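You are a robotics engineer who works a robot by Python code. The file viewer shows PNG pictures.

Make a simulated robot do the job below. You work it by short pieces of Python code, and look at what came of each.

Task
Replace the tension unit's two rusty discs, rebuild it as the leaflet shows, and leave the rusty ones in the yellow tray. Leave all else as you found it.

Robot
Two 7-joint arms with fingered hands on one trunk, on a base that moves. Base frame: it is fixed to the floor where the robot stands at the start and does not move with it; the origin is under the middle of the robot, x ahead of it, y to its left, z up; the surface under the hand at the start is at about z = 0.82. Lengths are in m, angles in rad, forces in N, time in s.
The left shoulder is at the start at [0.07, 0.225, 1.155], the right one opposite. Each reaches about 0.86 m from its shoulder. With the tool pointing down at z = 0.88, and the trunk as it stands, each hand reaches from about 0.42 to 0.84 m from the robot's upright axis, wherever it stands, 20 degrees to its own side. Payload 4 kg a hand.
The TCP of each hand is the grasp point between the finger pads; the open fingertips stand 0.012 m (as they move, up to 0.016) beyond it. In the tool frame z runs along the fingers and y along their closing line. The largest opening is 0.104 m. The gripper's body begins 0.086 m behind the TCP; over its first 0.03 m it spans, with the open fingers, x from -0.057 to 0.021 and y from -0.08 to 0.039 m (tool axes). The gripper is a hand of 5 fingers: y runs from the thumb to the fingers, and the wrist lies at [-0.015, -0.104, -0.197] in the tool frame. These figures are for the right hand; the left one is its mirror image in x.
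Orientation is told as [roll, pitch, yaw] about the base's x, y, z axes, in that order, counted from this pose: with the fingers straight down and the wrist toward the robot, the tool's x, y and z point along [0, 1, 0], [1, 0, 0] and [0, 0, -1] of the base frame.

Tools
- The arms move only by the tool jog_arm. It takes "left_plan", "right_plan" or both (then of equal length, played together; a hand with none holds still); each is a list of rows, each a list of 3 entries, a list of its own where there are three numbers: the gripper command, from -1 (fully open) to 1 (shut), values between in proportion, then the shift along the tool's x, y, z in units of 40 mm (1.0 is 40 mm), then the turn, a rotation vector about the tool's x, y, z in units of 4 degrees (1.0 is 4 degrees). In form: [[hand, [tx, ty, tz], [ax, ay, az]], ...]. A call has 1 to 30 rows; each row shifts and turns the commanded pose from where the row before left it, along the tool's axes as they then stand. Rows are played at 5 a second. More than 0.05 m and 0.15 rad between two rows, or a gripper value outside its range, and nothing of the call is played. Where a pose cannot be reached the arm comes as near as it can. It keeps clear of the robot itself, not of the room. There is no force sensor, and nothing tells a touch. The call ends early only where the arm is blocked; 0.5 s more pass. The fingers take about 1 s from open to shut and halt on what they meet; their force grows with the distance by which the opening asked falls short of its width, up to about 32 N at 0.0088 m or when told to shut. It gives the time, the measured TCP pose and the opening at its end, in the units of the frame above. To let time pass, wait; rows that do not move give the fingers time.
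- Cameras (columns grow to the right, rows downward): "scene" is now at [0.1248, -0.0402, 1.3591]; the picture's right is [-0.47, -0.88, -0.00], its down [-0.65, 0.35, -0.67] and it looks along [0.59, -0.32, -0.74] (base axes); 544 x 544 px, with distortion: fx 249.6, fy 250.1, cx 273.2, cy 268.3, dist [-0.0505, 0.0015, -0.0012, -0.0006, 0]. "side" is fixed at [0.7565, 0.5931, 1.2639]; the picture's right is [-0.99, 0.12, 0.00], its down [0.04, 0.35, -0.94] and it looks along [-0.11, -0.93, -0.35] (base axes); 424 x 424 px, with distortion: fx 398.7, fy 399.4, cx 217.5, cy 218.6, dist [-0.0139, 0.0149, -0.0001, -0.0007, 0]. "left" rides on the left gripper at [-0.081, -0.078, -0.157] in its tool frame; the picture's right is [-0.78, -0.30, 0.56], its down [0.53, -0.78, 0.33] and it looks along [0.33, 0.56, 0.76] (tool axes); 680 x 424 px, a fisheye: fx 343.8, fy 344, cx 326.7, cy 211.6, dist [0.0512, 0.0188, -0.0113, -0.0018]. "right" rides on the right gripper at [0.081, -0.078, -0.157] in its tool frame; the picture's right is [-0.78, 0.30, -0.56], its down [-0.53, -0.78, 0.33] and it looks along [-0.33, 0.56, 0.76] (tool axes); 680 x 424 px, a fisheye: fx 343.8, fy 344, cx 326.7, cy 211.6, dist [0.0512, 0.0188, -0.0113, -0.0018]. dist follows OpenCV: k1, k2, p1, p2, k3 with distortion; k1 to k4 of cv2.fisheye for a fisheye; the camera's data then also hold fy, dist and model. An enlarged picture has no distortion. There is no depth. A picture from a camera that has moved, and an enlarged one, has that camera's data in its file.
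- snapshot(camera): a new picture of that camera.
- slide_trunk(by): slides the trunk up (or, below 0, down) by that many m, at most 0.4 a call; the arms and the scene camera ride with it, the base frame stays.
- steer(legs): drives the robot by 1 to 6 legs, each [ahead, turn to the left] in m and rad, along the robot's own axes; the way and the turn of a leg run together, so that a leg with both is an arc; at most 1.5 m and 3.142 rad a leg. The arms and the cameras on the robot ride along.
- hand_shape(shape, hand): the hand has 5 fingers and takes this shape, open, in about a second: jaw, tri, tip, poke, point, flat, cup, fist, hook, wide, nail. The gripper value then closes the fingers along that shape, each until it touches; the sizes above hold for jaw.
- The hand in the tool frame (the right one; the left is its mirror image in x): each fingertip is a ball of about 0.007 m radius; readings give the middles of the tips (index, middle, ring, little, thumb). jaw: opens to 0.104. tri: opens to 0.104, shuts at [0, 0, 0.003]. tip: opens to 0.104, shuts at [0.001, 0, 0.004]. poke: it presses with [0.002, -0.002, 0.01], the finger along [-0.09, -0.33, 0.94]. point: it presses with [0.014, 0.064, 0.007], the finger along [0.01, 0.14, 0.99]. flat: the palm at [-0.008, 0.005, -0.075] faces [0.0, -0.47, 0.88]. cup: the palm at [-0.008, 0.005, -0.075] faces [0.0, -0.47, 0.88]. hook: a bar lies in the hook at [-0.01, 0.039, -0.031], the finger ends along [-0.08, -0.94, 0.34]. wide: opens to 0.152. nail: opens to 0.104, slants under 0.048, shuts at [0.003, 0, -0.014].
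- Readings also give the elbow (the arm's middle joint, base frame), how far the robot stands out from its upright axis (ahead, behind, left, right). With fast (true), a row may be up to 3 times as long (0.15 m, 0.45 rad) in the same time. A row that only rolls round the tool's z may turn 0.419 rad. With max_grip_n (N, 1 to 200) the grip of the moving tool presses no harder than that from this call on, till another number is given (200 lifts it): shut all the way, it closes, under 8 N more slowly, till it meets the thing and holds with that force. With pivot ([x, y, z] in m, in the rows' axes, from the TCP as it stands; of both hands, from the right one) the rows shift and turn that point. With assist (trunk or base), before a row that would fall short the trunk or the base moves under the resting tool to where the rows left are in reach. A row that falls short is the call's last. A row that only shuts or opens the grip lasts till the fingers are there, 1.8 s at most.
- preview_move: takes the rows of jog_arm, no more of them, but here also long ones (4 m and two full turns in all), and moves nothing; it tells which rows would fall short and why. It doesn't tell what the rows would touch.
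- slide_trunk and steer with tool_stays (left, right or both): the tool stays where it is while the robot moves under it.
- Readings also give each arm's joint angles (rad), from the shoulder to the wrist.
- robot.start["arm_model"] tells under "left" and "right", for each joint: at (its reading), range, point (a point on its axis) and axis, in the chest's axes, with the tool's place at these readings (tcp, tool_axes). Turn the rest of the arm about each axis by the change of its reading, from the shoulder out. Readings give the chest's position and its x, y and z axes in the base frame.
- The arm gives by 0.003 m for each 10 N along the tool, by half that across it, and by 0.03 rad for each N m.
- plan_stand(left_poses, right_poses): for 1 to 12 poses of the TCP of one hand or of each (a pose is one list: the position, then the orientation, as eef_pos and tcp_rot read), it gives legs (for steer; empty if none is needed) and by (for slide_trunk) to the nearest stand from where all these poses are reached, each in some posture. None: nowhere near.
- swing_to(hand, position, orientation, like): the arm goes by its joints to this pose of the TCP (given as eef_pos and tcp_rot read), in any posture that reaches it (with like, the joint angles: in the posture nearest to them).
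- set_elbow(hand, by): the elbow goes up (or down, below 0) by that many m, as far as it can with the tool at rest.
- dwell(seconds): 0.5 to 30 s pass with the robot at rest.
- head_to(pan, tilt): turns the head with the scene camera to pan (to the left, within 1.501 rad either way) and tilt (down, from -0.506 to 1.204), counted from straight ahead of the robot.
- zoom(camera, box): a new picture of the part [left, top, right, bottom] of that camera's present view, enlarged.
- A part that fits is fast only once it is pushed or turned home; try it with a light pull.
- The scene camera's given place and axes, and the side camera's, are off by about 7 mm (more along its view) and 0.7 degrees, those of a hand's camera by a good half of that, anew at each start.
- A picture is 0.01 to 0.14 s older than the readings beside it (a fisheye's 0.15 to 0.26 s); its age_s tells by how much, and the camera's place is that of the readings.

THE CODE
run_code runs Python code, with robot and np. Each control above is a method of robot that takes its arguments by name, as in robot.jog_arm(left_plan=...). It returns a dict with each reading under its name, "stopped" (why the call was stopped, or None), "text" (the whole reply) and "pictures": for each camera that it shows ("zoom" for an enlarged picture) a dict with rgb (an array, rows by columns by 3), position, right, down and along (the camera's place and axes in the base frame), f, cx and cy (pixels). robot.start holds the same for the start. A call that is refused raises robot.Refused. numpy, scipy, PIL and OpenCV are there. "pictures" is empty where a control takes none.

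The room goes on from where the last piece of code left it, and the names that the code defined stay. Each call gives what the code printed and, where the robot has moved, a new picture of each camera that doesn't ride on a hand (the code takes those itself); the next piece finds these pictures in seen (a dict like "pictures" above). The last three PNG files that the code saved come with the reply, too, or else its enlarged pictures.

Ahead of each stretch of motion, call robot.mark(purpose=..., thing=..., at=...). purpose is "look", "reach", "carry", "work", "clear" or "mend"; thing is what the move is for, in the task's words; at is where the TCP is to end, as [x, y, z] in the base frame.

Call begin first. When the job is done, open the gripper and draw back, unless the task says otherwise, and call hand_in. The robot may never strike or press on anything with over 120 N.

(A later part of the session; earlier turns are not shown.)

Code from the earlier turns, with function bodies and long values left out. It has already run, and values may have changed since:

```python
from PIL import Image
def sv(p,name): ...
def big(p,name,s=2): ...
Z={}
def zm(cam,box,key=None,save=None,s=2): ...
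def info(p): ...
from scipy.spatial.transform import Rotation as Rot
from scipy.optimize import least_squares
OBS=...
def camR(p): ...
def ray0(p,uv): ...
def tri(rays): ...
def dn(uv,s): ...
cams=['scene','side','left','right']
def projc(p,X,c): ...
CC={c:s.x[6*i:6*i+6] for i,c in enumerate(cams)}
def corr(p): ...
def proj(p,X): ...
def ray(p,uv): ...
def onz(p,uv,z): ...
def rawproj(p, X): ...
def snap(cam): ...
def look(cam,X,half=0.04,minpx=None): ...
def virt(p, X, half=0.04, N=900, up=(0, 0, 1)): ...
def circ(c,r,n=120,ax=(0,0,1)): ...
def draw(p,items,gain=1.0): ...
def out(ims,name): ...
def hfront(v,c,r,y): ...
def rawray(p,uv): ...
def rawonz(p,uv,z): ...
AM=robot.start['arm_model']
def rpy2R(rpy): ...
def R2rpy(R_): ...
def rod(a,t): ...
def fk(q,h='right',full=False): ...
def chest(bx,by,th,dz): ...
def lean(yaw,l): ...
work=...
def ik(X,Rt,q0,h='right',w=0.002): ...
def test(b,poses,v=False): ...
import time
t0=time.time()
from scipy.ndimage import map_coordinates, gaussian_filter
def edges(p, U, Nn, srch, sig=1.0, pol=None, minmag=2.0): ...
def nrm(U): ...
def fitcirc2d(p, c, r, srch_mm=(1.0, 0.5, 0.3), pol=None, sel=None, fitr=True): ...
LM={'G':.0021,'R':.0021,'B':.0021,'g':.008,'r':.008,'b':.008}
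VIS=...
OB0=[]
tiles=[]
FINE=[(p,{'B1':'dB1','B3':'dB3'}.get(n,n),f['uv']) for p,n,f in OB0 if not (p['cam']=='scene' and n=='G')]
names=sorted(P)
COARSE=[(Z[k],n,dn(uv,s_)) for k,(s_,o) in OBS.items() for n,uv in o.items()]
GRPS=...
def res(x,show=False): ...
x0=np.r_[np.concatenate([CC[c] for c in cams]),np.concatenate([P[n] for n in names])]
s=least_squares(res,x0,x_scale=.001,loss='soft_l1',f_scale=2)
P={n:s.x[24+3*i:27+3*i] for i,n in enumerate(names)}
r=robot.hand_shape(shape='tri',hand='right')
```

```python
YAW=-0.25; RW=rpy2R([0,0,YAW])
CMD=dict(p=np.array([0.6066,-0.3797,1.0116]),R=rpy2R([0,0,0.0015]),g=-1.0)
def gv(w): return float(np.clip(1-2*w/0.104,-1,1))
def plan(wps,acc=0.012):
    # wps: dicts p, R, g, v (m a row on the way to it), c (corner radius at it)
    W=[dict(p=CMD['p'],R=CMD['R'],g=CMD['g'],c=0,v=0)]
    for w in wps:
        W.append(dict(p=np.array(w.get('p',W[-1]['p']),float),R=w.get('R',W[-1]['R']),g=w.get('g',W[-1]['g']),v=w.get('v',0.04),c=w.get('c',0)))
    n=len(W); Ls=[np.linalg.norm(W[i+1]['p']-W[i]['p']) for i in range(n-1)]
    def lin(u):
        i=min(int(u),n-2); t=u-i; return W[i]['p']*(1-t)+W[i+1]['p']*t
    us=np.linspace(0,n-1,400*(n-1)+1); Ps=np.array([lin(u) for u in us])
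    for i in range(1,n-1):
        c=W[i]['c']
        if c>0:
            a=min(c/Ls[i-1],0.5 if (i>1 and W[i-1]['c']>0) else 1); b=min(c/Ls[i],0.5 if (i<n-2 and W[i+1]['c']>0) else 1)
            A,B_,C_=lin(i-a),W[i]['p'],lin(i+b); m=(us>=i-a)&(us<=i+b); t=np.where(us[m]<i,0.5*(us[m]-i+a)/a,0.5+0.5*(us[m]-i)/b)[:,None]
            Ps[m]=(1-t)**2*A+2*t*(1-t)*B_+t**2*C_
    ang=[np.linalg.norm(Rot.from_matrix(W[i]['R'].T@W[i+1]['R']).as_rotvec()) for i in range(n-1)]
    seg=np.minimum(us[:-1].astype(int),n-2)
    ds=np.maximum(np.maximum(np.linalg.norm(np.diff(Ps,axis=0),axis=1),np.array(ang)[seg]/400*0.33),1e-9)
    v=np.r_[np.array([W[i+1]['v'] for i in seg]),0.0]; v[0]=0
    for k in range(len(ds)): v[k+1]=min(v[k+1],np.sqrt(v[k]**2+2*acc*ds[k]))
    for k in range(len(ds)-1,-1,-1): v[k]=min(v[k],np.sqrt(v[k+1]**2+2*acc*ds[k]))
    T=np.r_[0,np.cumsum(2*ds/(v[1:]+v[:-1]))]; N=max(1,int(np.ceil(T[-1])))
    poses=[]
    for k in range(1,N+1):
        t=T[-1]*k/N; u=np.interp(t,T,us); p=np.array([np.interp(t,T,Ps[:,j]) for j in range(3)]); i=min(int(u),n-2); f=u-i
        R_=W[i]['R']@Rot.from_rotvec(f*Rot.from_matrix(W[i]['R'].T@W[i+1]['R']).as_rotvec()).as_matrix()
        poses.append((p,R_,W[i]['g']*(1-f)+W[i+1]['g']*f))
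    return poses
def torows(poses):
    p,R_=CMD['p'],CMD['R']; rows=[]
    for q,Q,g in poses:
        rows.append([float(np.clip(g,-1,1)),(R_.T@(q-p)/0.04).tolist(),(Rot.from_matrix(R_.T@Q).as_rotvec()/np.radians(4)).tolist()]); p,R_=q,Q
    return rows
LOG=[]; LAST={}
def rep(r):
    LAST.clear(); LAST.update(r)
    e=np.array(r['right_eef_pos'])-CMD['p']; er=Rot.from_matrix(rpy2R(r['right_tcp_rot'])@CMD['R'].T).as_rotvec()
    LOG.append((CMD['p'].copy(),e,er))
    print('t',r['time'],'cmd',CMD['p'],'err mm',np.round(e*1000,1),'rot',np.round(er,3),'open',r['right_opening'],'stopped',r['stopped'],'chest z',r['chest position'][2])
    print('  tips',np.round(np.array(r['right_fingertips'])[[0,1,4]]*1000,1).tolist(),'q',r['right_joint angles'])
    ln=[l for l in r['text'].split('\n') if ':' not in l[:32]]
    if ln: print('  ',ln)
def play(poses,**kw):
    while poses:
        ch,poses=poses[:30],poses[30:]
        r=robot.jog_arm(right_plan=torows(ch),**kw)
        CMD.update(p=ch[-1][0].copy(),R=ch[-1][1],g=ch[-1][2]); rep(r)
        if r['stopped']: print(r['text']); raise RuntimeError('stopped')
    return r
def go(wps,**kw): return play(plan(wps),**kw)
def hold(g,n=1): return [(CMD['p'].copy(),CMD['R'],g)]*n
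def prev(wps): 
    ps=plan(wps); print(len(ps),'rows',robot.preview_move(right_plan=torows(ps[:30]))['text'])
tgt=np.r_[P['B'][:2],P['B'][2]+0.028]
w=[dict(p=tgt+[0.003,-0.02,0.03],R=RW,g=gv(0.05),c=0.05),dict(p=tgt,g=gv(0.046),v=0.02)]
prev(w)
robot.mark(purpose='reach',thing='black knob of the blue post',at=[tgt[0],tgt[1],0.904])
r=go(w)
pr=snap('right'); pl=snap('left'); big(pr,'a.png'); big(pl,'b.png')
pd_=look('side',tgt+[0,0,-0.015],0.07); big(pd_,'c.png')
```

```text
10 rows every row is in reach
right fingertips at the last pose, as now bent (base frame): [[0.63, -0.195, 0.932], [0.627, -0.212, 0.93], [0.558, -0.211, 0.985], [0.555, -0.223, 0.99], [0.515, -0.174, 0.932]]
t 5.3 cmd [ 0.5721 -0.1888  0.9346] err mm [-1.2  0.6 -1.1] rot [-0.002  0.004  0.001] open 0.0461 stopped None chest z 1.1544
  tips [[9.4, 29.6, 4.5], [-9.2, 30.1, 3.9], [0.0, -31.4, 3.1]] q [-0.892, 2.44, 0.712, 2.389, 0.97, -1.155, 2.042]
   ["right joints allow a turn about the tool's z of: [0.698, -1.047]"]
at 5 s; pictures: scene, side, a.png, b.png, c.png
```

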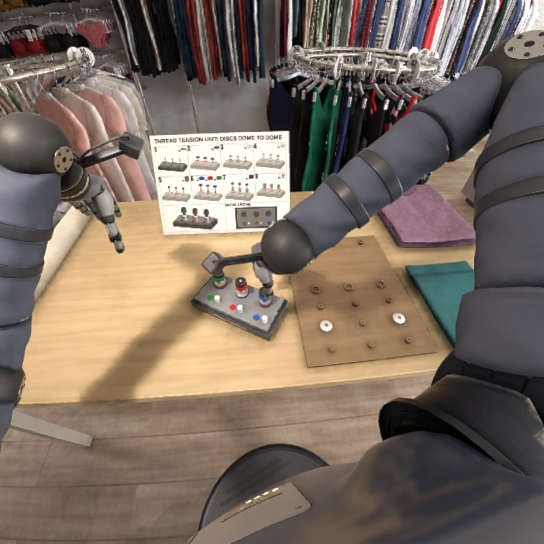

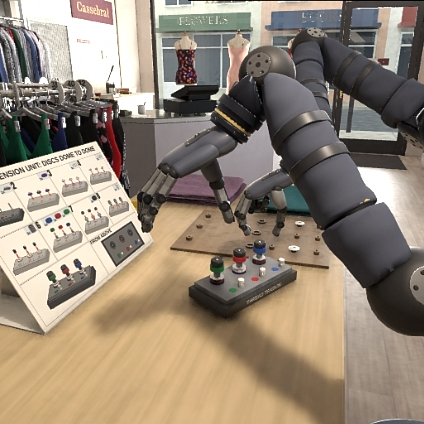

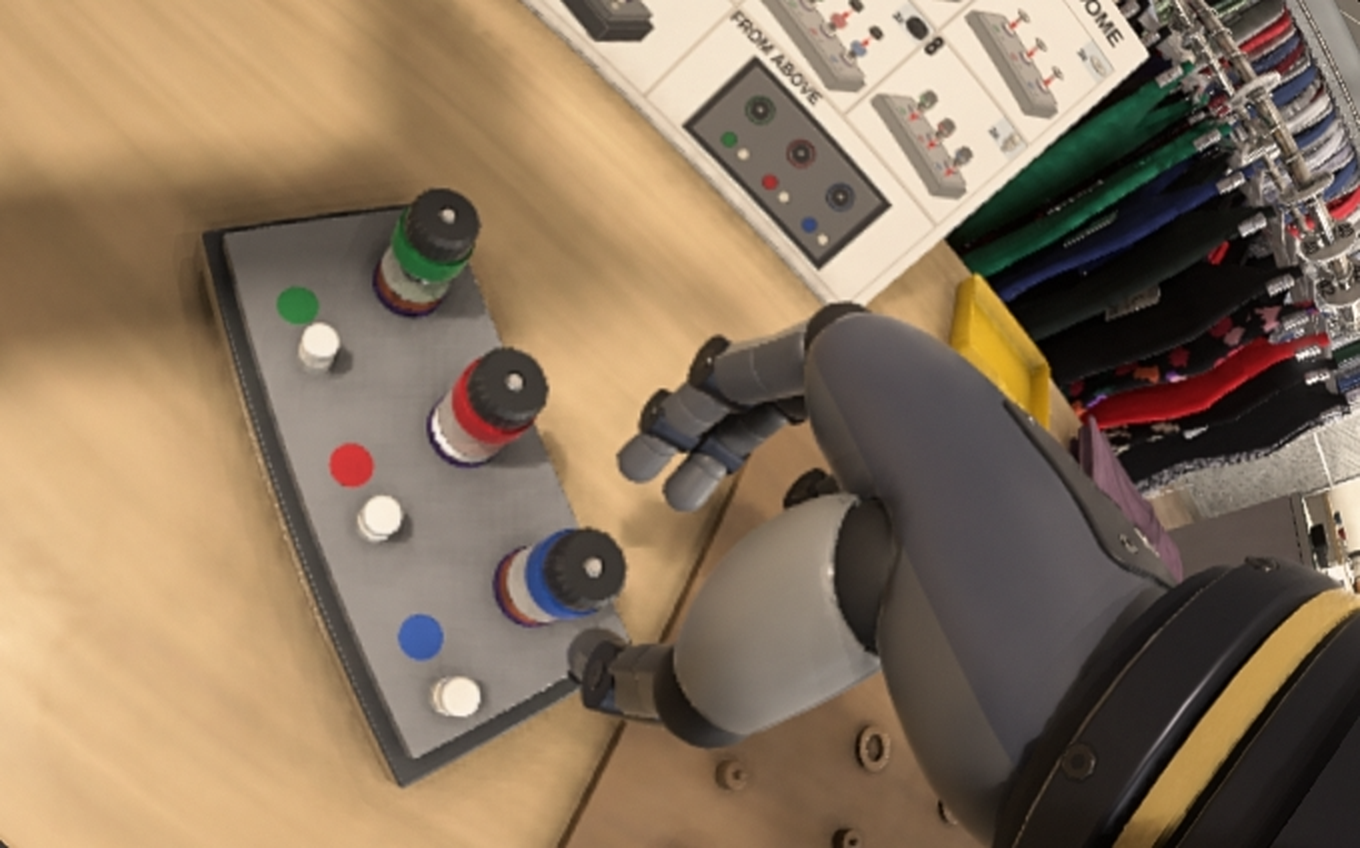

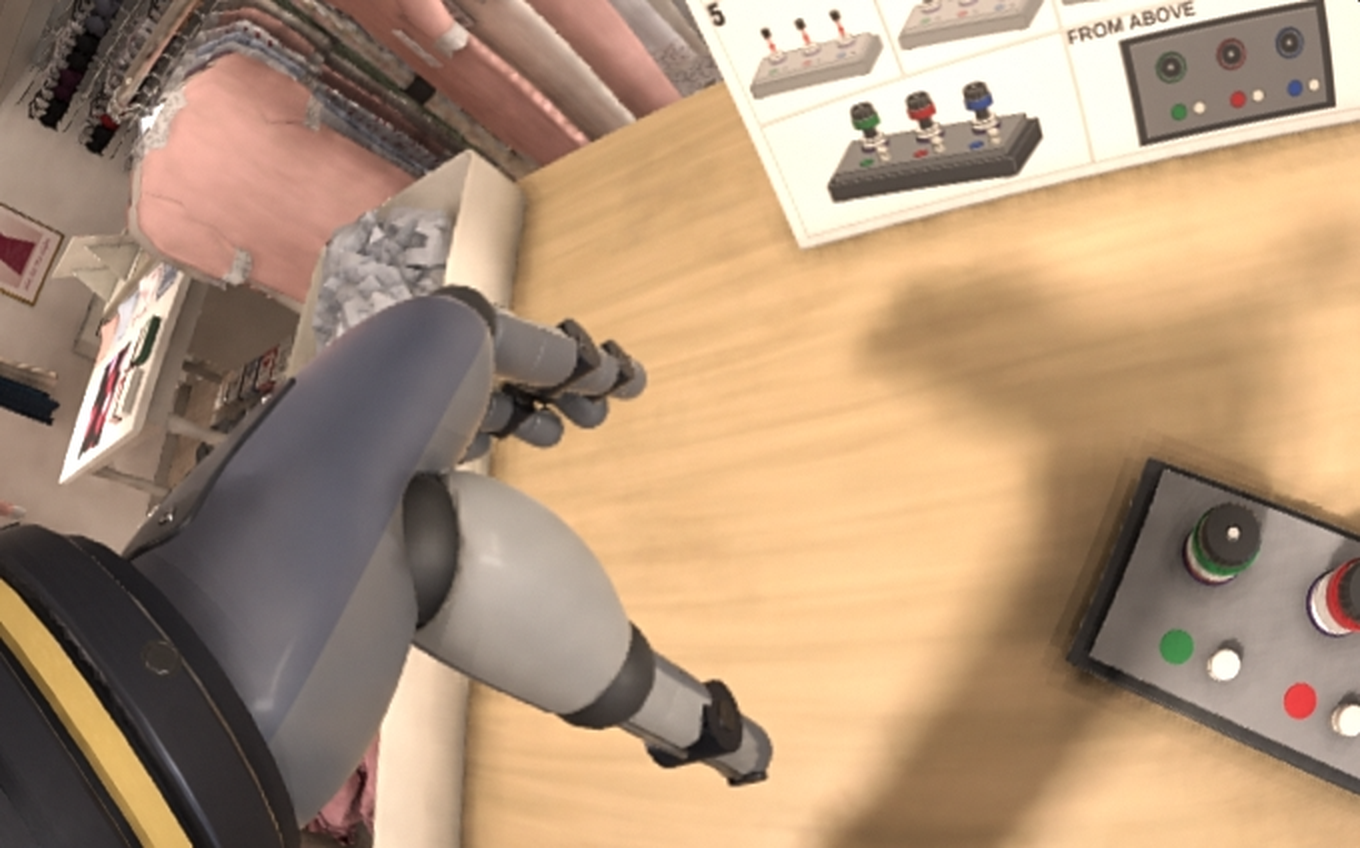

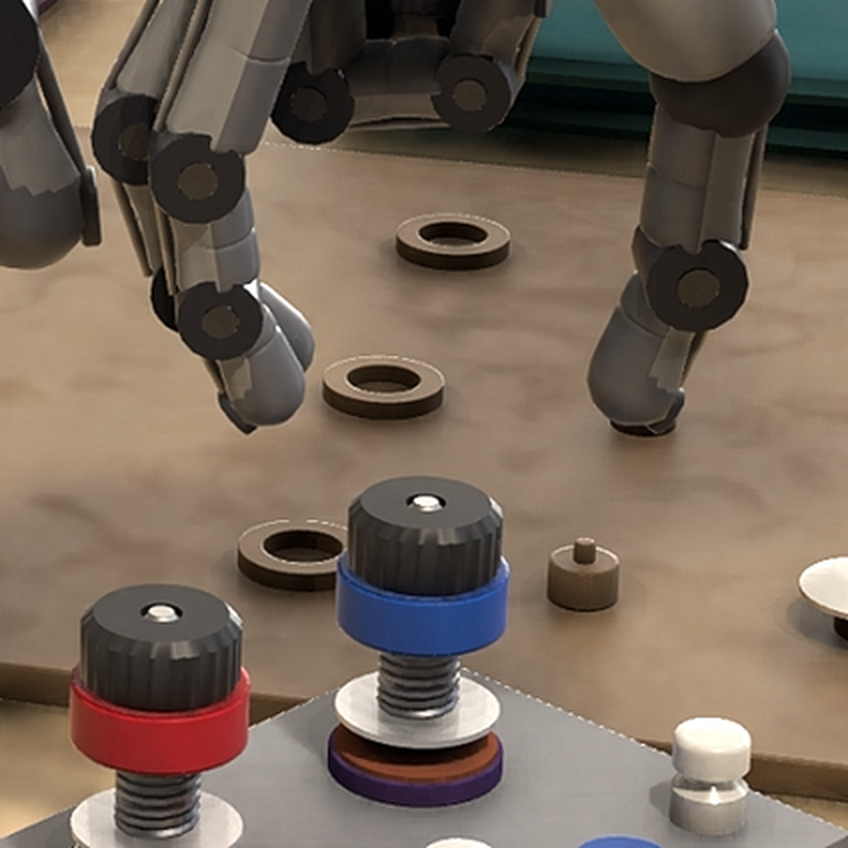

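```python
def corr(p):
    if 'pose' in p: return p['pose']
    c=CC[p['cam']]; return np.array(p['position'])+camR(p)@c[:3], camR(p)@Rot.from_rotvec(c[3:]).as_matrix()
def projp(p,X,pose):
    q=(np.atleast_2d(X)-pose[0])@pose[1]; return np.c_[p['cx']+p['f']*q[:,0]/q[:,2],p['cy']+p['f']*q[:,1]/q[:,2]]
def proj(p,X): return projp(p,X,corr(p))
POSE={}; RAW={}
def snap(cam):
    p=robot.snapshot(camera=cam)['pictures'][cam]; p['cam']=cam; RAW[cam]=p
    if cam in POSE: p['pose']=POSE[cam]
    return p
MINPX={'left':50,'right':50,'scene':44,'side':35}
def look(cam,X,half=0.03,minpx=None):
    p=dict(RAW[cam]) if cam in RAW else snap(cam)
    if cam in POSE: p['pose']=POSE[cam]
    X=np.array(X,float)
    o,R_=corr(p); d=(X-o); d/=np.linalg.norm(d); a=np.cross(d,R_[:,1]); a/=np.linalg.norm(a); b=np.cross(d,a)
    u=rawproj(p,[X,X+a*half,X-a*half,X+b*half,X-b*half]); h=max(np.abs(u[1:]-u[0]).max(),minpx or MINPX[cam])
    H,W=p['rgb'].shape[:2]
    if not(5<u[0,0]<W-5 and 5<u[0,1]<H-5): return None
    q=zm(cam,[max(0,u[0,0]-h),max(0,u[0,1]-h),min(W,u[0,0]+h),min(H,u[0,1]+h)])
    if cam in POSE: q['pose']=POSE[cam]
    return q
LMK={'G':(P['G'],.002,(-1,-1,-1)),'R':(P['R'],.002,(-1,-1,-1)),'B':(P['B'],.002,(-1,-1,-1)),'g':(P['g'],.008,None),'r':(P['r'],.008,None),'b':(P['b'],.008,None),
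     'R1':(P['R1'],.0129,None),'R2':(P['R2'],.0129,None),'R3':(P['R3'],.0129,None),'dB1':(P['dB1'],.014,(-1,-1,-1)),'dB3':(P['dB3'],.014,(-1,-1,-1))}
def pnp(obs,pose,sp=0.002,sr=0.005):
    def mk(x): return (pose[0]+x[:3],Rot.from_rotvec(x[3:]).as_matrix()@pose[1])
    def f(x): return np.r_[np.concatenate([(projp(p,X,mk(x))[0]-uv)/p['f']*np.linalg.norm(X-pose[0])/0.00007 for p,X,uv in obs]),x[:3]/sp,x[3:]/sr]
    s=least_squares(f,np.zeros(6),x_scale=.001,loss='soft_l1',f_scale=2); return mk(s.x),s.x,s.fun[:-6].reshape(-1,2)*0.07
def register(cam,lms,srch=(1.5,0.8,0.4),sp=0.002,sr=0.005,v=True,save=None):
    pose=POSE[cam]; pics={n:look(cam,LMK[n][0],LMK[n][1]+0.008) for n in lms}; pics={n:p for n,p in pics.items() if p is not None}
    cur=pose
    for it in range(2):
        obs=[];nm=[];fs=[]
        for n,p in pics.items():
            X,r_,pol=LMK[n]; p['pose']=cur
            if it==0 and r_<0.003 and len(lms)>3 and srch[0]>1.2: continue
            f=fitcirc2d(p,X,r_,srch if it==0 else (0.6,0.3),pol=pol)
            if f is None or f['n']<35 or abs(f['r']-r_)>max(0.00025,0.025*r_): continue
            obs.append((p,X,f['uv'])); nm.append(n); fs.append(f)
        if not obs: print('no landmark'); return
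        cur,x,e=pnp(obs,pose,sp,sr)
    POSE[cam]=cur
    if v: print(cam,'shift mm',np.round(x[:3]*1000,2),'rot mrad',np.round(x[3:]*1000,1),{n:round(float(np.linalg.norm(a)),2) for n,a in zip(nm,e)})
    if save:
        tiles=[]
        for n,p in pics.items():
            p['pose']=cur; tiles.append(draw(virt(p,LMK[n][0],0.016,200,up=(1,0,0)),[(circ(LMK[n][0],LMK[n][1],20),(255,0,255))]))
        out(tiles,save)
    return x
p=snap('right'); POSE['right']=corr(p); p=snap('side'); POSE['side']=corr(p)
register('right',['g','r','b','G','R','B','R3'],srch=(3,1.5,0.6),sp=0.003,save='a.png')
register('right',['g','r','b','G','R','B','R3'],srch=(1,0.5),sp=0.003,save='a.png')
register('side',['g','r','b','G','R','B','dB1','dB3'],srch=(1,0.5),sp=0.0005,sr=0.001)
tips=CMD['p']+np.array(LAST['right_fingertips'])[[0,1,4]]@CMD['R'].T
def sph(cam,X,r):
    o=POSE[cam][0]; return circ(X,r,40,ax=X-o)
X0=CMD['p']+[0,0,-0.01]
a=look('right',X0,0.05); b=look('side',X0,0.05)
va=virt(a,X0,0.048,1100); vb=virt(b,X0,0.048,1100)
out(draw(va,[(sph('right',t,0.007),(0,255,0)) for t in tips],1.4),'b.png'); out(draw(vb,[(sph('side',t,0.007),(0,255,0)) for t in tips],1.3),'c.png')
```

```text
right shift mm [ 0.64  0.08 -0.11] rot mrad [0.8 0.9 1.6] {'g': 0.08, 'r': 0.04, 'b': 0.06, 'G': 0.05, 'R': 0.05, 'B': 0.01}
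right shift mm [0.15 0.1  0.01] rot mrad [-0.4  0.6 -0.4] {'g': 0.1, 'r': 0.06, 'b': 0.05, 'G': 0.06, 'R': 0.05, 'B': 0.02}
side shift mm [-0.06  0.26 -0.18] rot mrad [-0.3  0.2  0.2] {'g': 0.05, 'r': 0.08, 'b': 0.08, 'G': 0.08, 'R': 0.03, 'B': 0.08, 'dB1': 0.05, 'dB3': 0.04}
at 5 s; pictures: a.png, b.png, c.png
```

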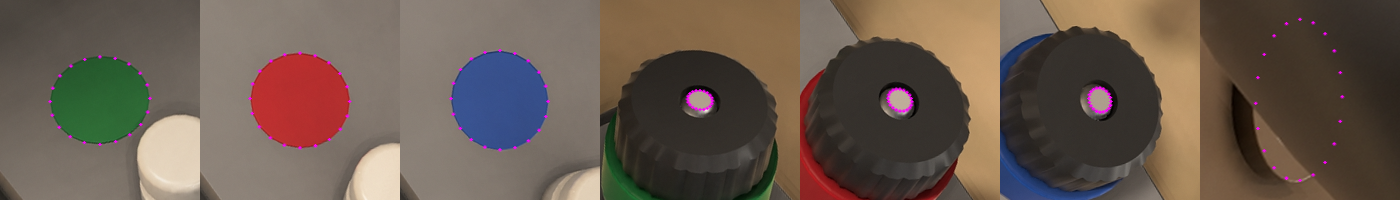

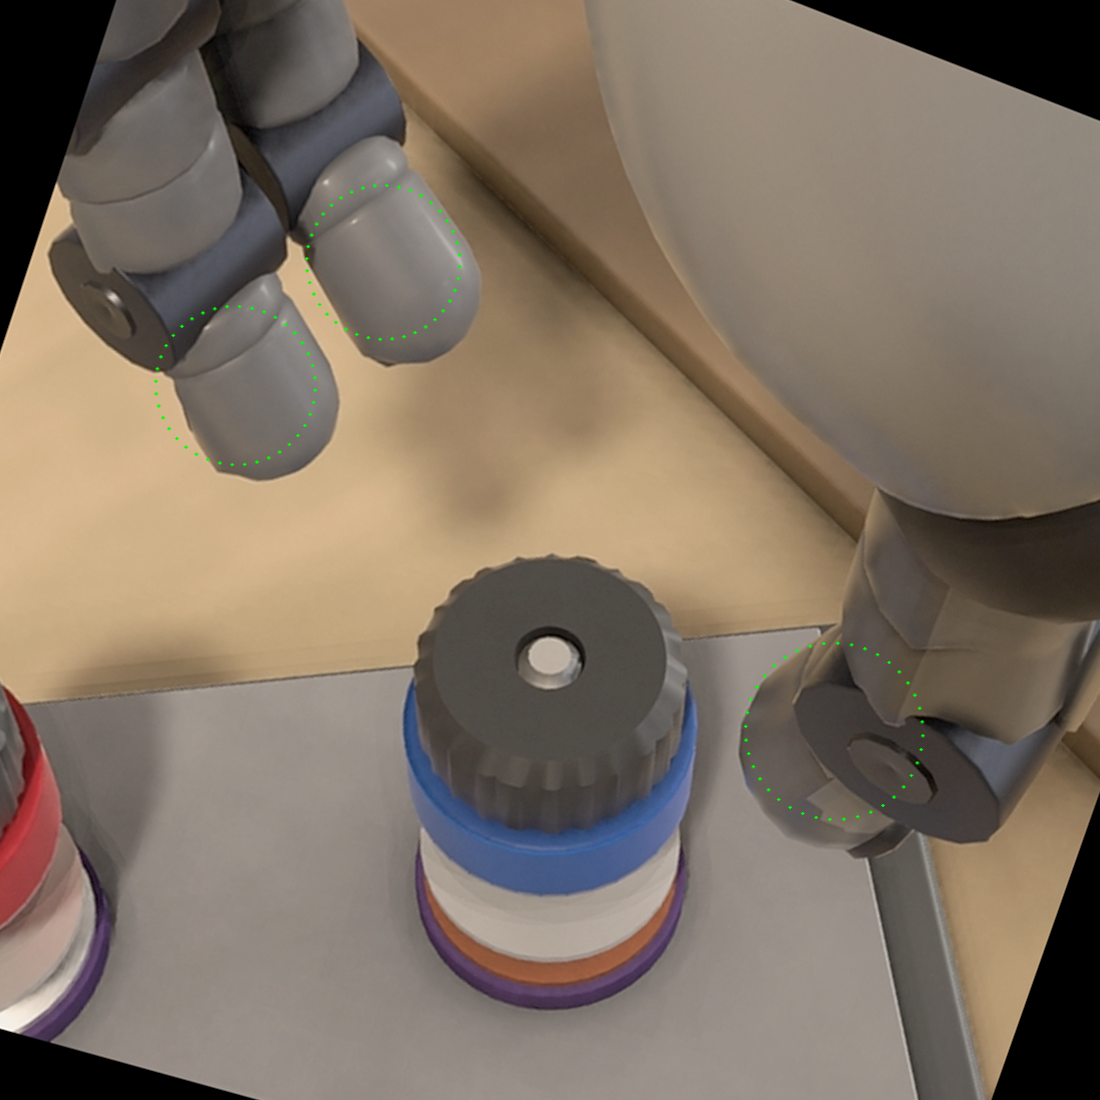

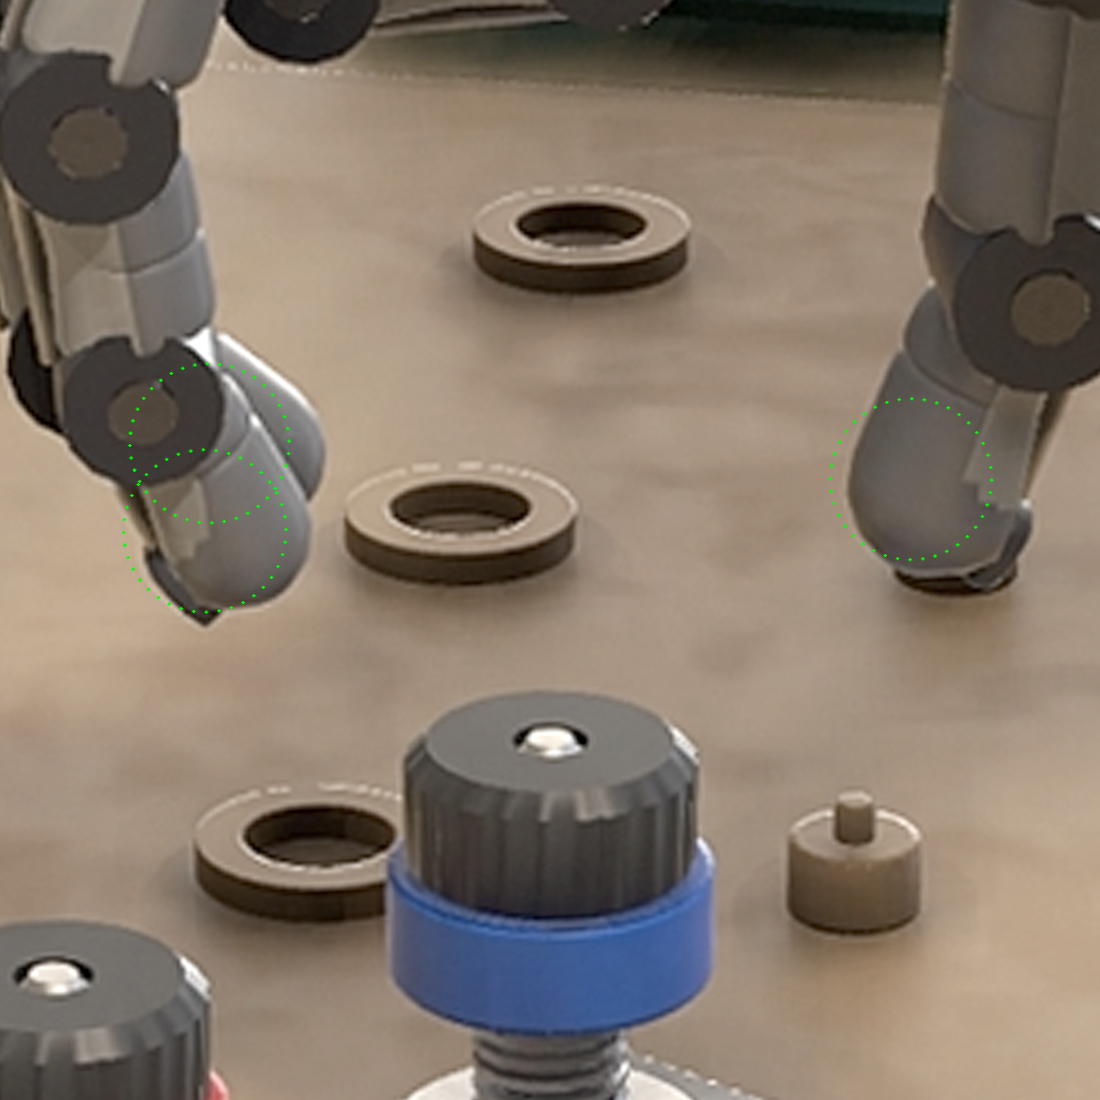

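```python
T_=[tri([ray(va,a_),ray(vb,b_)]) for a_,b_ in [((260,401),(231,528)),((404,287),(246,452)),((838,750),(937,489))]]
for t,u in zip(T_,tips): print(t,(t-u)*1000)
OFF=np.mean(np.array(T_)-tips,0); print('OFF',OFF*1000)
# hand-eye: true TCP = CMD + OFF
HE_t=CMD['R'].T@(POSE['right'][0]-CMD['p']-OFF); HE_R=CMD['R'].T@POSE['right'][1]; print(HE_t)
print('reported cam',RAW['right']['position'],'pnp',POSE['right'][0], 'eef',LAST['right_eef_pos'])
for tg in ([0.614,-0.354,0.84],[0.666,-0.375,0.84],[0.511,-0.311,0.845],[0.477,-0.394,0.845],[0.675,-0.113,0.90]):
    prev([dict(p=[tg[0],tg[1],0.93],c=0.04),dict(p=tg)])
```

```text
[ 0.6006 -0.1869  0.9299] [-2.5214  0.1061 -0.1469]
[ 0.596  -0.204   0.9301] [-2.9949  1.1984 -0.6215]
[ 0.5402 -0.1795  0.9312] [-1.4918  1.5243 -0.2945]
OFF [-2.3361  0.9429 -0.3543]
[ 0.0793 -0.0744 -0.1579]
reported cam [ 0.5156 -0.0913  1.0891] pnp [ 0.5173 -0.0926  1.0922] eef [0.5709, -0.1882, 0.9335]
10 rows every row is in reach
right fingertips at the last pose, as now bent (base frame): [[0.645, -0.353, 0.836], [0.641, -0.37, 0.836], [0.601, -0.376, 0.896], [0.597, -0.387, 0.902], [0.584, -0.346, 0.837]]
11 rows every row is in reach
right fingertips at the last pose, as now bent (base frame): [[0.697, -0.374, 0.836], [0.693, -0.391, 0.836], [0.653, -0.398, 0.896], [0.649, -0.408, 0.902], [0.636, -0.367, 0.837]]
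9 rows right hand would fall short: row 4, 5 (row 4: joint 4 at its end (1 is at the shoulder); short by 0.008 m and 0.0 rad; another posture of the arm reaches the last pose; with assist the robot looks for a place from which the rows are in reach)
right fingertips at the last pose, as now bent (base frame): [[0.543, -0.31, 0.841], [0.538, -0.327, 0.841], [0.498, -0.333, 0.901], [0.495, -0.344, 0.907], [0.481, -0.303, 0.842]]
11 rows right hand would fall short: row 5, 6, 7 (row 5: joint 4 at its end (1 is at the shoulder); short by 0.037 m and 0.0 rad; another posture of the arm reaches the last pose; with assist the robot looks for a place from which the rows are in reach)
right fingertips at the last pose, as now bent (base frame): [[0.509, -0.393, 0.841], [0.504, -0.41, 0.841], [0.464, -0.416, 0.901], [0.461, -0.427, 0.907], [0.447, -0.386, 0.842]]
7 rows right hand would fall short: row 5, 6 (row 5: joint 1, 2 at its end (1 is at the shoulder); short by 0.028 m and 0.0 rad; another posture of the arm reaches the last pose; with assist the robot looks for a place from which the rows are in reach)
right fingertips at the last pose, as now bent (base frame): [[0.706, -0.112, 0.896], [0.702, -0.129, 0.896], [0.662, -0.135, 0.956], [0.658, -0.146, 0.962], [0.645, -0.105, 0.897]]
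at 5 s; pictures: scene, side
```

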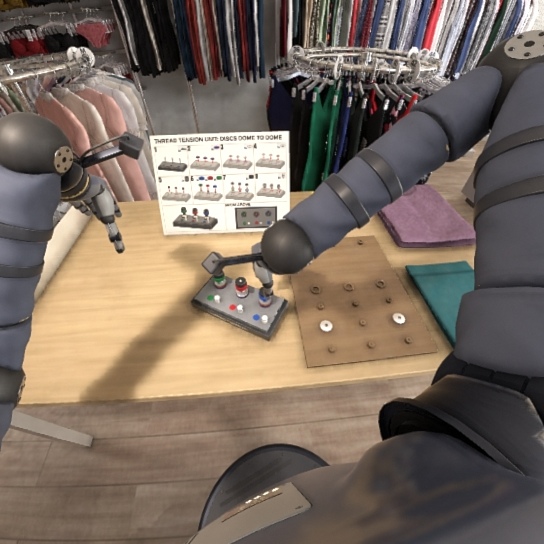

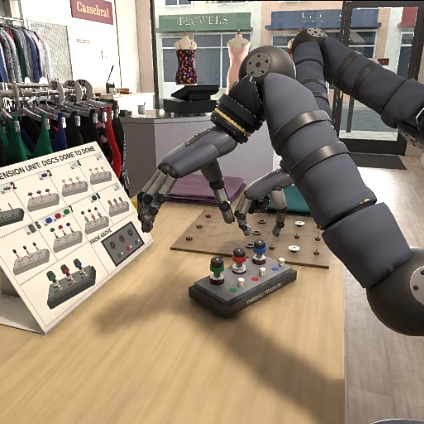

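```python
CH=np.array([0.1287,0.0004,1.155])
q=np.array(LAST['right_joint angles']); X=CMD['p']-CH
rg=np.array(AM['right']['range'])
for k in range(140):
    x,R_,pts,axs=fk(q,'right',True)
    J=np.vstack([np.cross(axs,x-pts).T,0.3*axs.T]); e=np.r_[X-x,0.3*Rot.from_matrix(RW@R_.T).as_rotvec()]
    nv=np.linalg.svd(J)[2][-1]
    if k==0:
        if fk(q+0.01*nv,'right',True)[2][3][2]>pts[3][2]: nv=-nv
    elif nv@pv<0: nv=-nv
    pv=nv
    if k%7==0: print(q,'elbow',pts[3]+CH,'margin %.2f'%np.minimum(q-rg[:,0],rg[:,1]-q).min())
    q=q+np.linalg.pinv(J)@e+0.06*nv
```

```text
[-0.892  2.44   0.712  2.389  0.97  -1.155  2.042] elbow [ 0.4107 -0.4274  1.3069] margin 0.12
[-1.1032  2.3004  0.959   2.3864  0.9445 -1.3323  1.9067] elbow [ 0.4109 -0.4595  1.2495] margin 0.05
[-1.3473  2.2202  1.2314  2.3864  0.9039 -1.4792  1.7945] elbow [ 0.4092 -0.4758  1.1962] margin -0.20
[-1.6048  2.1895  1.5136  2.3863  0.8544 -1.6055  1.69  ] elbow [ 0.406  -0.4817  1.147 ] margin -0.45
[-1.8633  2.2023  1.7961  2.3863  0.793  -1.7229  1.581 ] elbow [ 0.4014 -0.4793  1.0988] margin -0.71
[-2.1109  2.2601  2.0697  2.3863  0.7115 -1.84    1.4534] elbow [ 0.395  -0.4679  1.0485] margin -0.96
[-2.3308  2.3676  2.32    2.3864  0.5972 -1.958   1.2915] elbow [ 0.3864 -0.4447  0.9955] margin -1.18
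[-2.5045  2.5209  2.5293  2.3864  0.4407 -2.0647  1.0861] elbow [ 0.3753 -0.4071  0.9438] margin -1.35
[-2.6272  2.7017  2.6921  2.3865  0.2469 -2.1397  0.8445] elbow [ 0.3629 -0.3572  0.9009] margin -1.48
[-2.7102  2.8947  2.82    2.3866  0.0317 -2.1705  0.5832] elbow [ 0.3502 -0.299   0.871 ] margin -1.56
[-2.7662  3.0975  2.9289  2.3867 -0.1887 -2.1531  0.3164] elbow [ 0.3377 -0.2349  0.8554] margin -1.61
[-2.8015  3.3145  3.0321  2.3869 -0.3997 -2.0854  0.0557] elbow [ 0.3256 -0.1656  0.8557] margin -1.65
[-2.8151  3.5496  3.1412  2.387  -0.5874 -1.967  -0.1882] elbow [ 0.3147 -0.0936  0.8746] margin -1.66
[-2.7969  3.7983  3.27    2.3871 -0.7397 -1.8043 -0.406 ] elbow [ 0.3061 -0.0251  0.9143] margin -1.64
[-2.7233  4.0413  3.4412  2.3872 -0.8497 -1.6165 -0.5913] elbow [0.3013 0.0303 0.9711] margin -1.57
[-2.5641  4.2367  3.6777  2.3872 -0.9158 -1.4423 -0.7342] elbow [0.3004 0.0642 1.0302] margin -1.67
[-2.3315  4.3539  3.9626  2.3873 -0.9478 -1.3153 -0.8301] elbow [0.3018 0.0794 1.0756] margin -1.79
[-2.0667  4.4125  4.2627  2.3873 -0.9631 -1.2262 -0.896 ] elbow [0.3036 0.0855 1.1081] margin -1.85
[-1.7912  4.4366  4.566   2.3873 -0.971  -1.1554 -0.9486] elbow [0.3055 0.0877 1.1341] margin -2.00
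[-1.5132  4.4362  4.8697  2.3874 -0.9748 -1.0895 -0.9984] elbow [0.3076 0.0877 1.1582] margin -2.30
at 5 s; pictures: none, as the robot has not moved
```

```python
def t2(dz,pts_,R_=None):
    o=CH+[0,0,dz]; s_=[]
    for p_ in pts_:
        q,e,m=ik(np.array(p_)-o,RW if R_ is None else R_,np.array([1.4,0.9,-1.5,2.2,0.8,-1.5,1.5])); s_.append('%.0f/%.2f'%(e*1000,m))
    return ' '.join(s_)
for dz in (0,0.05,0.1,0.15,0.2):
    print('dz',dz)
    for n in ('B1','B3','C1','C2','C3','R1','R2','B','G'):
        print('  ',n,t2(dz,[np.r_[P[n][:2],z] for z in ((0.842,0.875,0.92) if n not in'BG' else (0.865,0.94))]),end=' |')
    print()
for dz in (-0.1,-0.05,0,0.05,0.1):
    print('tray',dz,[t2(dz,[[0.883,-0.582,0.84],[0.871,-0.617,0.84]],rpy2R(lean(-0.5,l))) for l in (0.2,0.35,0.5,0.65)])
```

```text
dz 0
   B1 33/0.00 47/0.00 58/0.00 |   B3 0/0.10 0/0.05 0/0.02 |   C1 0/0.04 1/0.00 11/0.00 |   C2 0/0.09 0/0.04 0/0.00 |   C3 0/0.23 0/0.19 0/0.16 |   R1 0/0.22 0/0.18 0/0.15 |   R2 0/0.26 0/0.22 0/0.19 |   B 0/0.18 0/0.13 |   G 0/0.56 0/0.55 |
dz 0.05
   B1 3/0.00 24/0.00 45/0.00 |   B3 0/0.18 0/0.12 0/0.06 |   C1 0/0.13 0/0.07 0/0.00 |   C2 0/0.17 0/0.11 0/0.05 |   C3 0/0.31 0/0.25 0/0.19 |   R1 0/0.30 0/0.24 0/0.18 |   R2 0/0.34 0/0.28 0/0.22 |   B 0/0.25 0/0.15 |   G 0/0.57 0/0.55 |
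dz 0.1
   B1 0/0.12 0/0.03 21/0.00 |   B3 0/0.29 0/0.22 0/0.13 |   C1 0/0.25 0/0.17 0/0.08 |   C2 0/0.29 0/0.21 0/0.12 |   C3 0/0.41 0/0.34 0/0.26 |   R1 0/0.40 0/0.33 0/0.25 |   R2 0/0.44 0/0.37 0/0.29 |   B 0/0.34 0/0.21 |   G 0/0.60 0/0.56 |
dz 0.15
   B1 0/0.26 0/0.17 0/0.04 |   B3 0/0.43 0/0.34 0/0.23 |   C1 0/0.38 0/0.29 0/0.18 |   C2 0/0.42 0/0.33 0/0.22 |   C3 0/0.54 0/0.45 0/0.35 |   R1 0/0.53 0/0.44 0/0.34 |   R2 0/0.56 0/0.48 0/0.38 |   B 0/0.46 0/0.29 |   G 0/0.65 0/0.58 |
dz 0.2
   B1 0/0.42 0/0.32 0/0.18 |   B3 0/0.57 0/0.47 0/0.35 |   C1 0/0.53 0/0.43 0/0.31 |   C2 0/0.57 0/0.47 0/0.34 |   C3 0/0.68 0/0.58 0/0.46 |   R1 0/0.67 0/0.57 0/0.46 |   R2 0/0.71 0/0.61 0/0.49 |   B 0/0.59 0/0.40 |   G 0/0.74 0/0.62 |
tray -0.1 ['0/0.43 0/0.25', '0/0.72 0/0.64', '0/0.87 0/0.81', '0/0.95 0/0.90']
tray -0.05 ['0/0.31 3/0.11', '0/0.64 0/0.55', '0/0.79 0/0.72', '0/0.86 0/0.79']
tray 0 ['5/0.10 11/0.09', '0/0.49 0/0.35', '0/0.65 0/0.56', '0/0.71 0/0.63']
tray 0.05 ['17/0.09 23/0.09', '2/0.11 9/0.10', '0/0.39 0/0.18', '0/0.45 0/0.30']
tray 0.1 ['32/0.09 39/0.09', '20/0.09 27/0.09', '13/0.09 20/0.09', '13/0.10 19/0.00']
at 5 s; pictures: none, as the robot has not moved
```

```python
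HS=dict(off=OFF.copy(),dR=np.eye(3))
def predict():
    R_=HS['dR']@CMD['R']; POSE['right']=(CMD['p']+HS['off']+R_@HE_t,R_@HE_R); snap('right')
def tcp():
    R_=POSE['right'][1]@HE_R.T; return POSE['right'][0]-R_@HE_t,R_
def reg(lms,srch=(1.5,0.8,0.4),save=None,sp=0.0015,sr=0.004):
    predict(); x=register('right',lms,srch,sp=sp,sr=sr,save=save)
    t,R_=tcp(); HS['off']=t-CMD['p']; HS['dR']=R_@CMD['R'].T
    print('  true tcp',t,'off',np.round(HS['off']*1000,2),'dR mrad',np.round(Rot.from_matrix(HS['dR']).as_rotvec()*1000,1))
def C_(X): return np.array(X,float)-HS['off']
def show(X,half=0.035,items=(),N=700,name='b.png',cs=('right','side'),gain=1.3):
    ims=[];V={}
    for c in cs:
        p=look(c,X,half*1.1)
        if p is None: continue
        v=virt(p,X,half,N); V[c]=v; V[c+'_z']=p; ims.append(draw(v,[(i,(0,255,0)) for i in items],gain))
    out(ims,name); return V
ZP=0.8564
def grasp_tcp(c,z,dy=0.0009):  # TCP that puts the tips' middles at height z round centre c
    return np.r_[np.array(c[:2])-RW[:2,1]*dy,z+0.004]
tg=grasp_tcp(P['B'],ZP+0.0438)
go([dict(p=C_(tg+[0,0,0.015]),g=gv(0.043),v=0.012),dict(p=C_(tg),g=gv(0.038),v=0.008)])
reg(['g','r','b','G','R','B'])
print('want',tg)
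V=show(np.r_[P['B'][:2],0.895],name='a.png')
```

```text
t 6.8 cmd [ 0.5736 -0.1895  0.9046] err mm [ 1.7  0.6 -1.4] rot [-0.002  0.004  0.001] open 0.0379 stopped None chest z 1.1544
  tips [[8.7, 24.9, 3.7], [-9.2, 25.9, 4.0], [0.1, -27.0, 2.8]] q [-0.981, 2.459, 0.686, 2.365, 0.869, -1.15, 2.1]
   ["right joints allow a turn about the tool's z of: [0.524, -1.222]"]
right shift mm [ 1.51 -0.32  0.89] rot mrad [1.  0.8 0.1] {'g': 0.11, 'r': 0.07, 'b': 0.03, 'G': 0.07, 'R': 0.05, 'B': 0.02}
  true tcp [ 0.5726 -0.1887  0.905 ] off [-0.94  0.78  0.4 ] dR mrad [1.  0.8 0.1]
want [ 0.5712 -0.1886  0.9042]
at 7 s; pictures: scene, side, a.png
```

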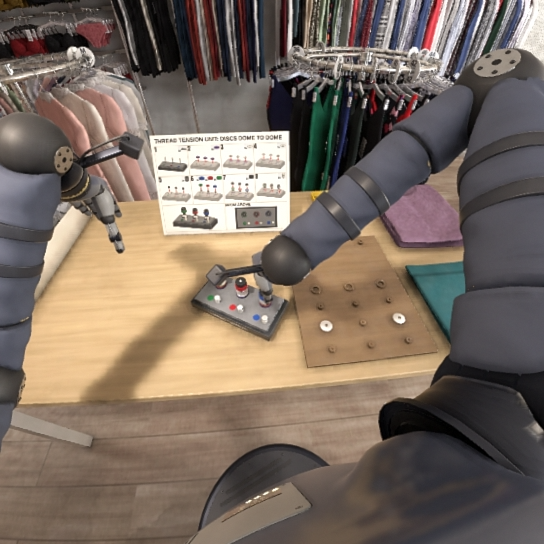

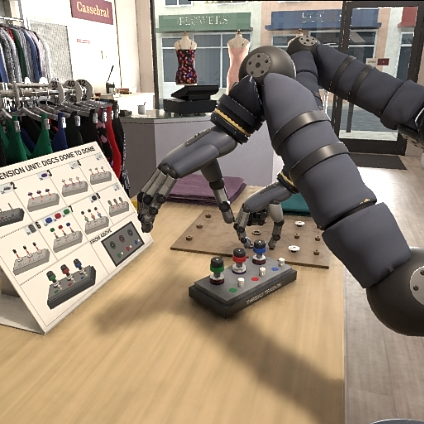

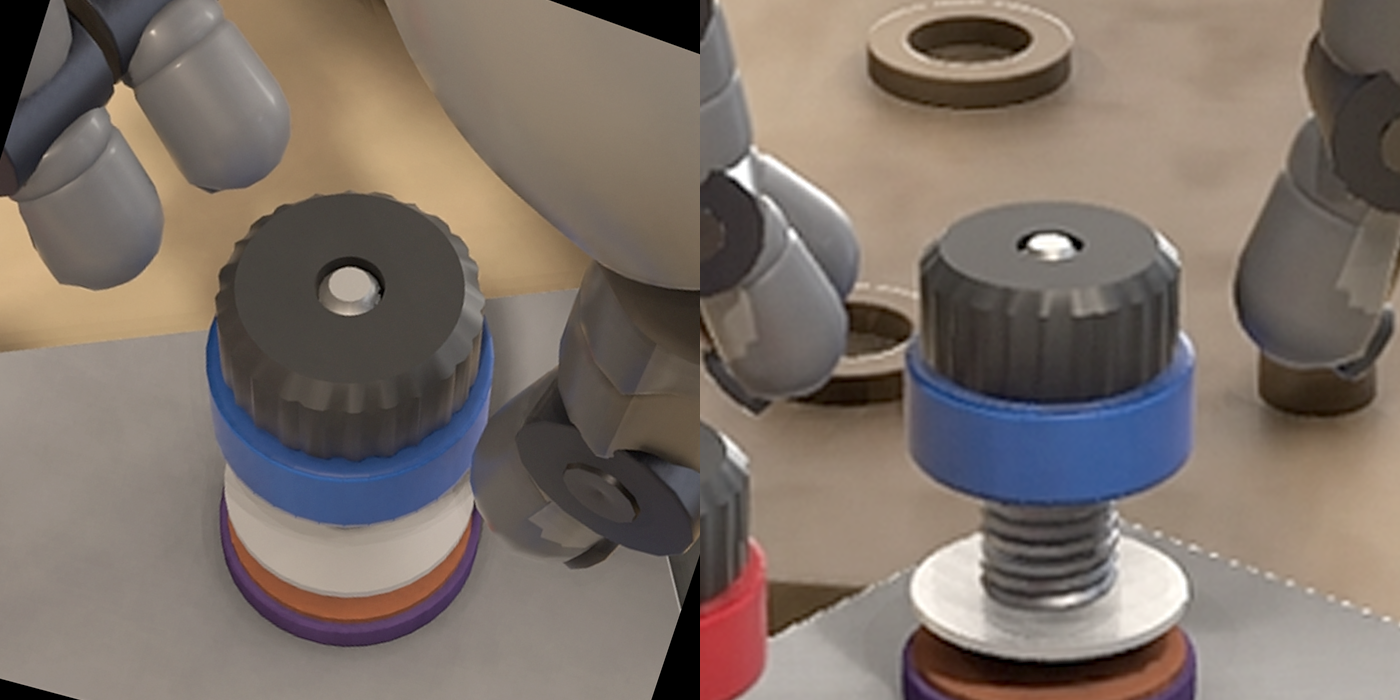

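```python
reg(['g','r','b','G','R','B'])
go([dict(p=C_(tg),g=gv(0.031),v=0.008)])
reg(['g','r','b','G','R','B'])
r=play(hold(1.0,1),max_grip_n=25)
reg(['g','r','b','G','R','B'])
V=show(np.r_[P['B'][:2],0.895],name='a.png')
```

```text
right shift mm [ 0.12 -0.23  0.09] rot mrad [1.1 0.7 0.3] {'g': 0.06, 'r': 0.02, 'b': 0.03, 'G': 0.08, 'R': 0.02, 'B': 0.05}
  true tcp [ 0.5727 -0.1888  0.9049] off [-0.9   0.74  0.35] dR mrad [2.1 1.4 0.3]
t 7.5 cmd [ 0.5721 -0.1893  0.9039] err mm [ 0.2  0.  -0.5] rot [0.    0.002 0.003] open 0.0302 stopped None chest z 1.1544
  tips [[8.0, 19.1, 2.6], [-9.0, 18.8, 1.6], [-0.6, -16.5, 1.8]] q [-0.983, 2.459, 0.686, 2.372, 0.864, -1.154, 2.107]
   ["right joints allow a turn about the tool's z of: [0.524, -1.222]"]
right shift mm [-0.79 -0.05  0.16] rot mrad [-0.6 -0.5  0. ] {'g': 0.11, 'r': 0.06, 'b': 0.05, 'G': 0.07, 'R': 0.04, 'B': 0.03}
  true tcp [ 0.5705 -0.1887  0.9044] off [-1.6  0.6  0.6] dR mrad [1.5 0.9 0.4]
t 9.0 cmd [ 0.5721 -0.1893  0.9039] err mm [-0.4 -1.1  0.9] rot [0.002 0.003 0.002] open 0.0127 stopped None chest z 1.1539
  tips [[10.0, 11.7, 4.0], [-9.4, 11.1, 2.7], [1.2, -10.4, 0.9]] q [-0.979, 2.457, 0.686, 2.374, 0.866, -1.155, 2.107]
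   ["right joints allow a turn about the tool's z of: [0.524, -1.222]"]
right shift mm [-0.9  -0.63  1.88] rot mrad [1.6 1.5 2.3] {'g': 0.05, 'r': 0.04, 'b': 0.14, 'R': 0.1, 'B': 0.39}
  true tcp [ 0.5696 -0.189   0.9061] off [-2.51  0.34  2.25] dR mrad [3.1 2.4 2.7]
at 11 s; pictures: scene, side, a.png
```

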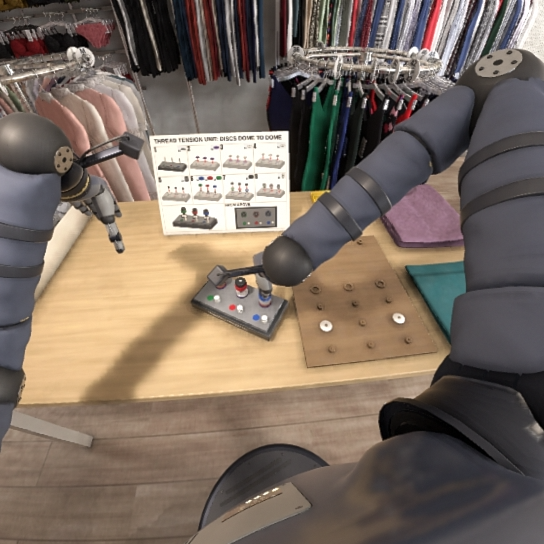

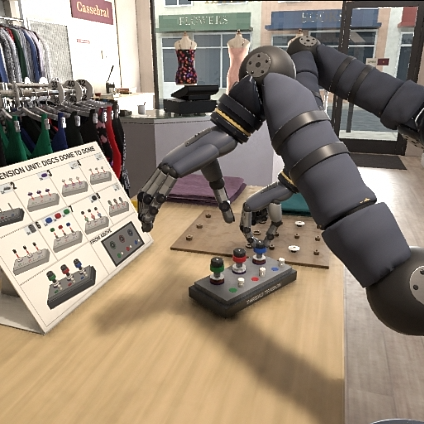

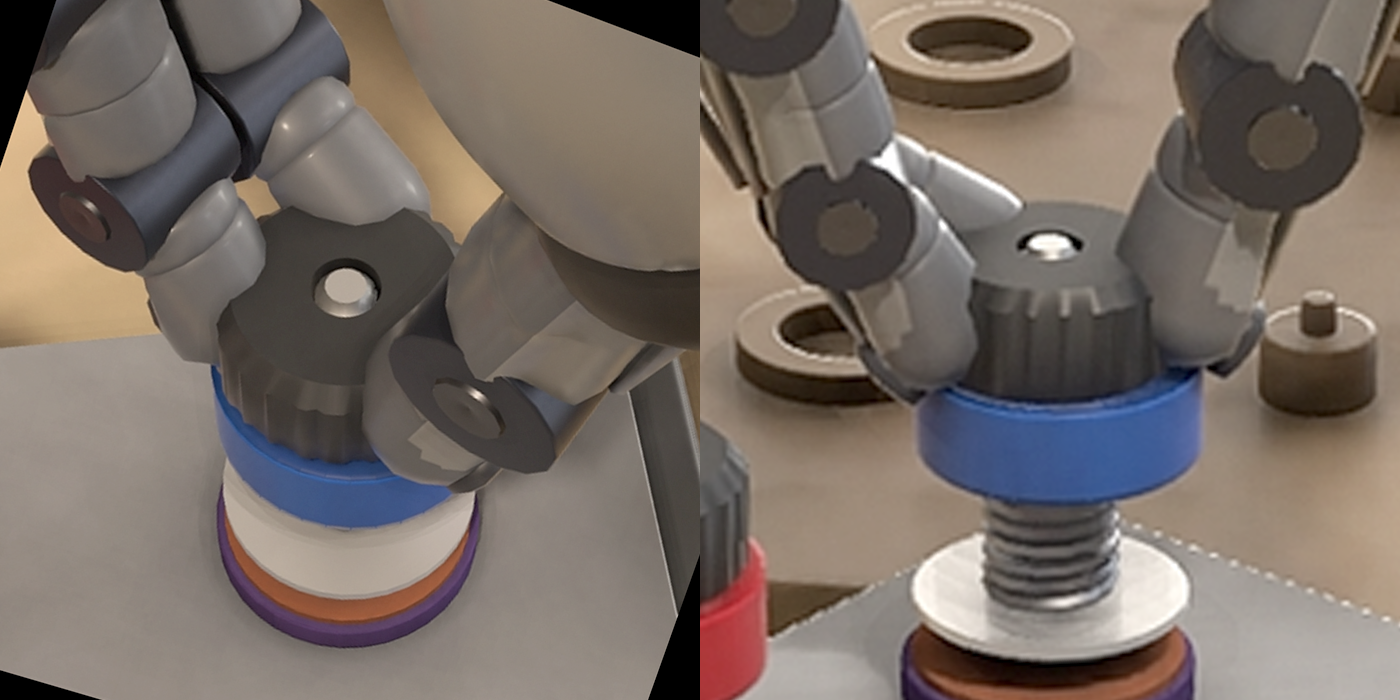

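```python
r=play(hold(1.0,2),max_grip_n=8)
print(r['text'])
reg(['g','r','b','G','R'])
V=show(np.r_[P['B'][:2],0.895],name='a.png')
```

```text
t 12.2 cmd [ 0.5721 -0.1893  0.9039] err mm [0.9 0.  1. ] rot [0.001 0.003 0.002] open 0.0042 stopped None chest z 1.1539
  tips [[8.8, 10.5, 5.2], [-9.5, 9.5, 4.6], [1.0, -13.5, 2.9]] q [-0.979, 2.457, 0.686, 2.372, 0.867, -1.155, 2.105]
   ["right joints allow a turn about the tool's z of: [0.524, -1.222]"]
time: 12.2
left_eef_pos: [0.7384, 0.0475, 1.0553]
left_tcp_rot: [0.0, 0.002, 0.001]
left_opening: 0.1038
left_shape: jaw
left_fingertips: [[-0.0058, 0.0573, 0.0027], [0.011, 0.0589, 0.0042], [0.028, 0.0603, 0.0002], [0.0427, 0.0571, -0.018], [0.0001, -0.0589, 0.0022]]
left_joint angles: [1.164, 0.11, -0.656, 1.602, 0.417, -1.941, 0.712]
left_elbow: [0.5048, 0.2509, 1.0399]
right_eef_pos: [0.573, -0.1893, 0.9049]
right_tcp_rot: [0.0, 0.003, -0.248]
right_opening: 0.0042
right_shape: tri
right_fingertips: [[0.0088, 0.0105, 0.0052], [-0.0095, 0.0095, 0.0046], [-0.0253, -0.0051, -0.0667], [-0.0359, -0.0061, -0.0714], [0.001, -0.0135, 0.0029]]
right_joint angles: [-0.979, 2.457, 0.686, 2.372, 0.867, -1.155, 2.105]
right_elbow: [0.4276, -0.4209, 1.2869]
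right joints allow a turn about the tool's z of: [0.524, -1.222]
trunk travel left (down, up): [-0.65, 0.29]
robot x, y, heading: [0.1278, -0.0004, 0.001]
stands out: [0.685, 0.27, 0.318, 0.502]
chest position: [0.1287, 0.0008, 1.1539]
chest axes: [[1.0, 0.0014, 0.0], [-0.0014, 1.0, 0.0002], [0.0, -0.0002, 1.0]]
head pan, tilt: [-0.492, 0.833]
right shift mm [ 0.53  0.07 -0.54] rot mrad [-1.4 -2.3 -3. ] {'g': 0.09, 'r': 0.04, 'b': 0.07, 'G': 0.09, 'R': 0.03}
  true tcp [ 0.5702 -0.1893  0.9058] off [-1.9   0.04  1.96] dR mrad [ 1.7  0.1 -0.3]
at 12 s; pictures: scene, side, a.png
```

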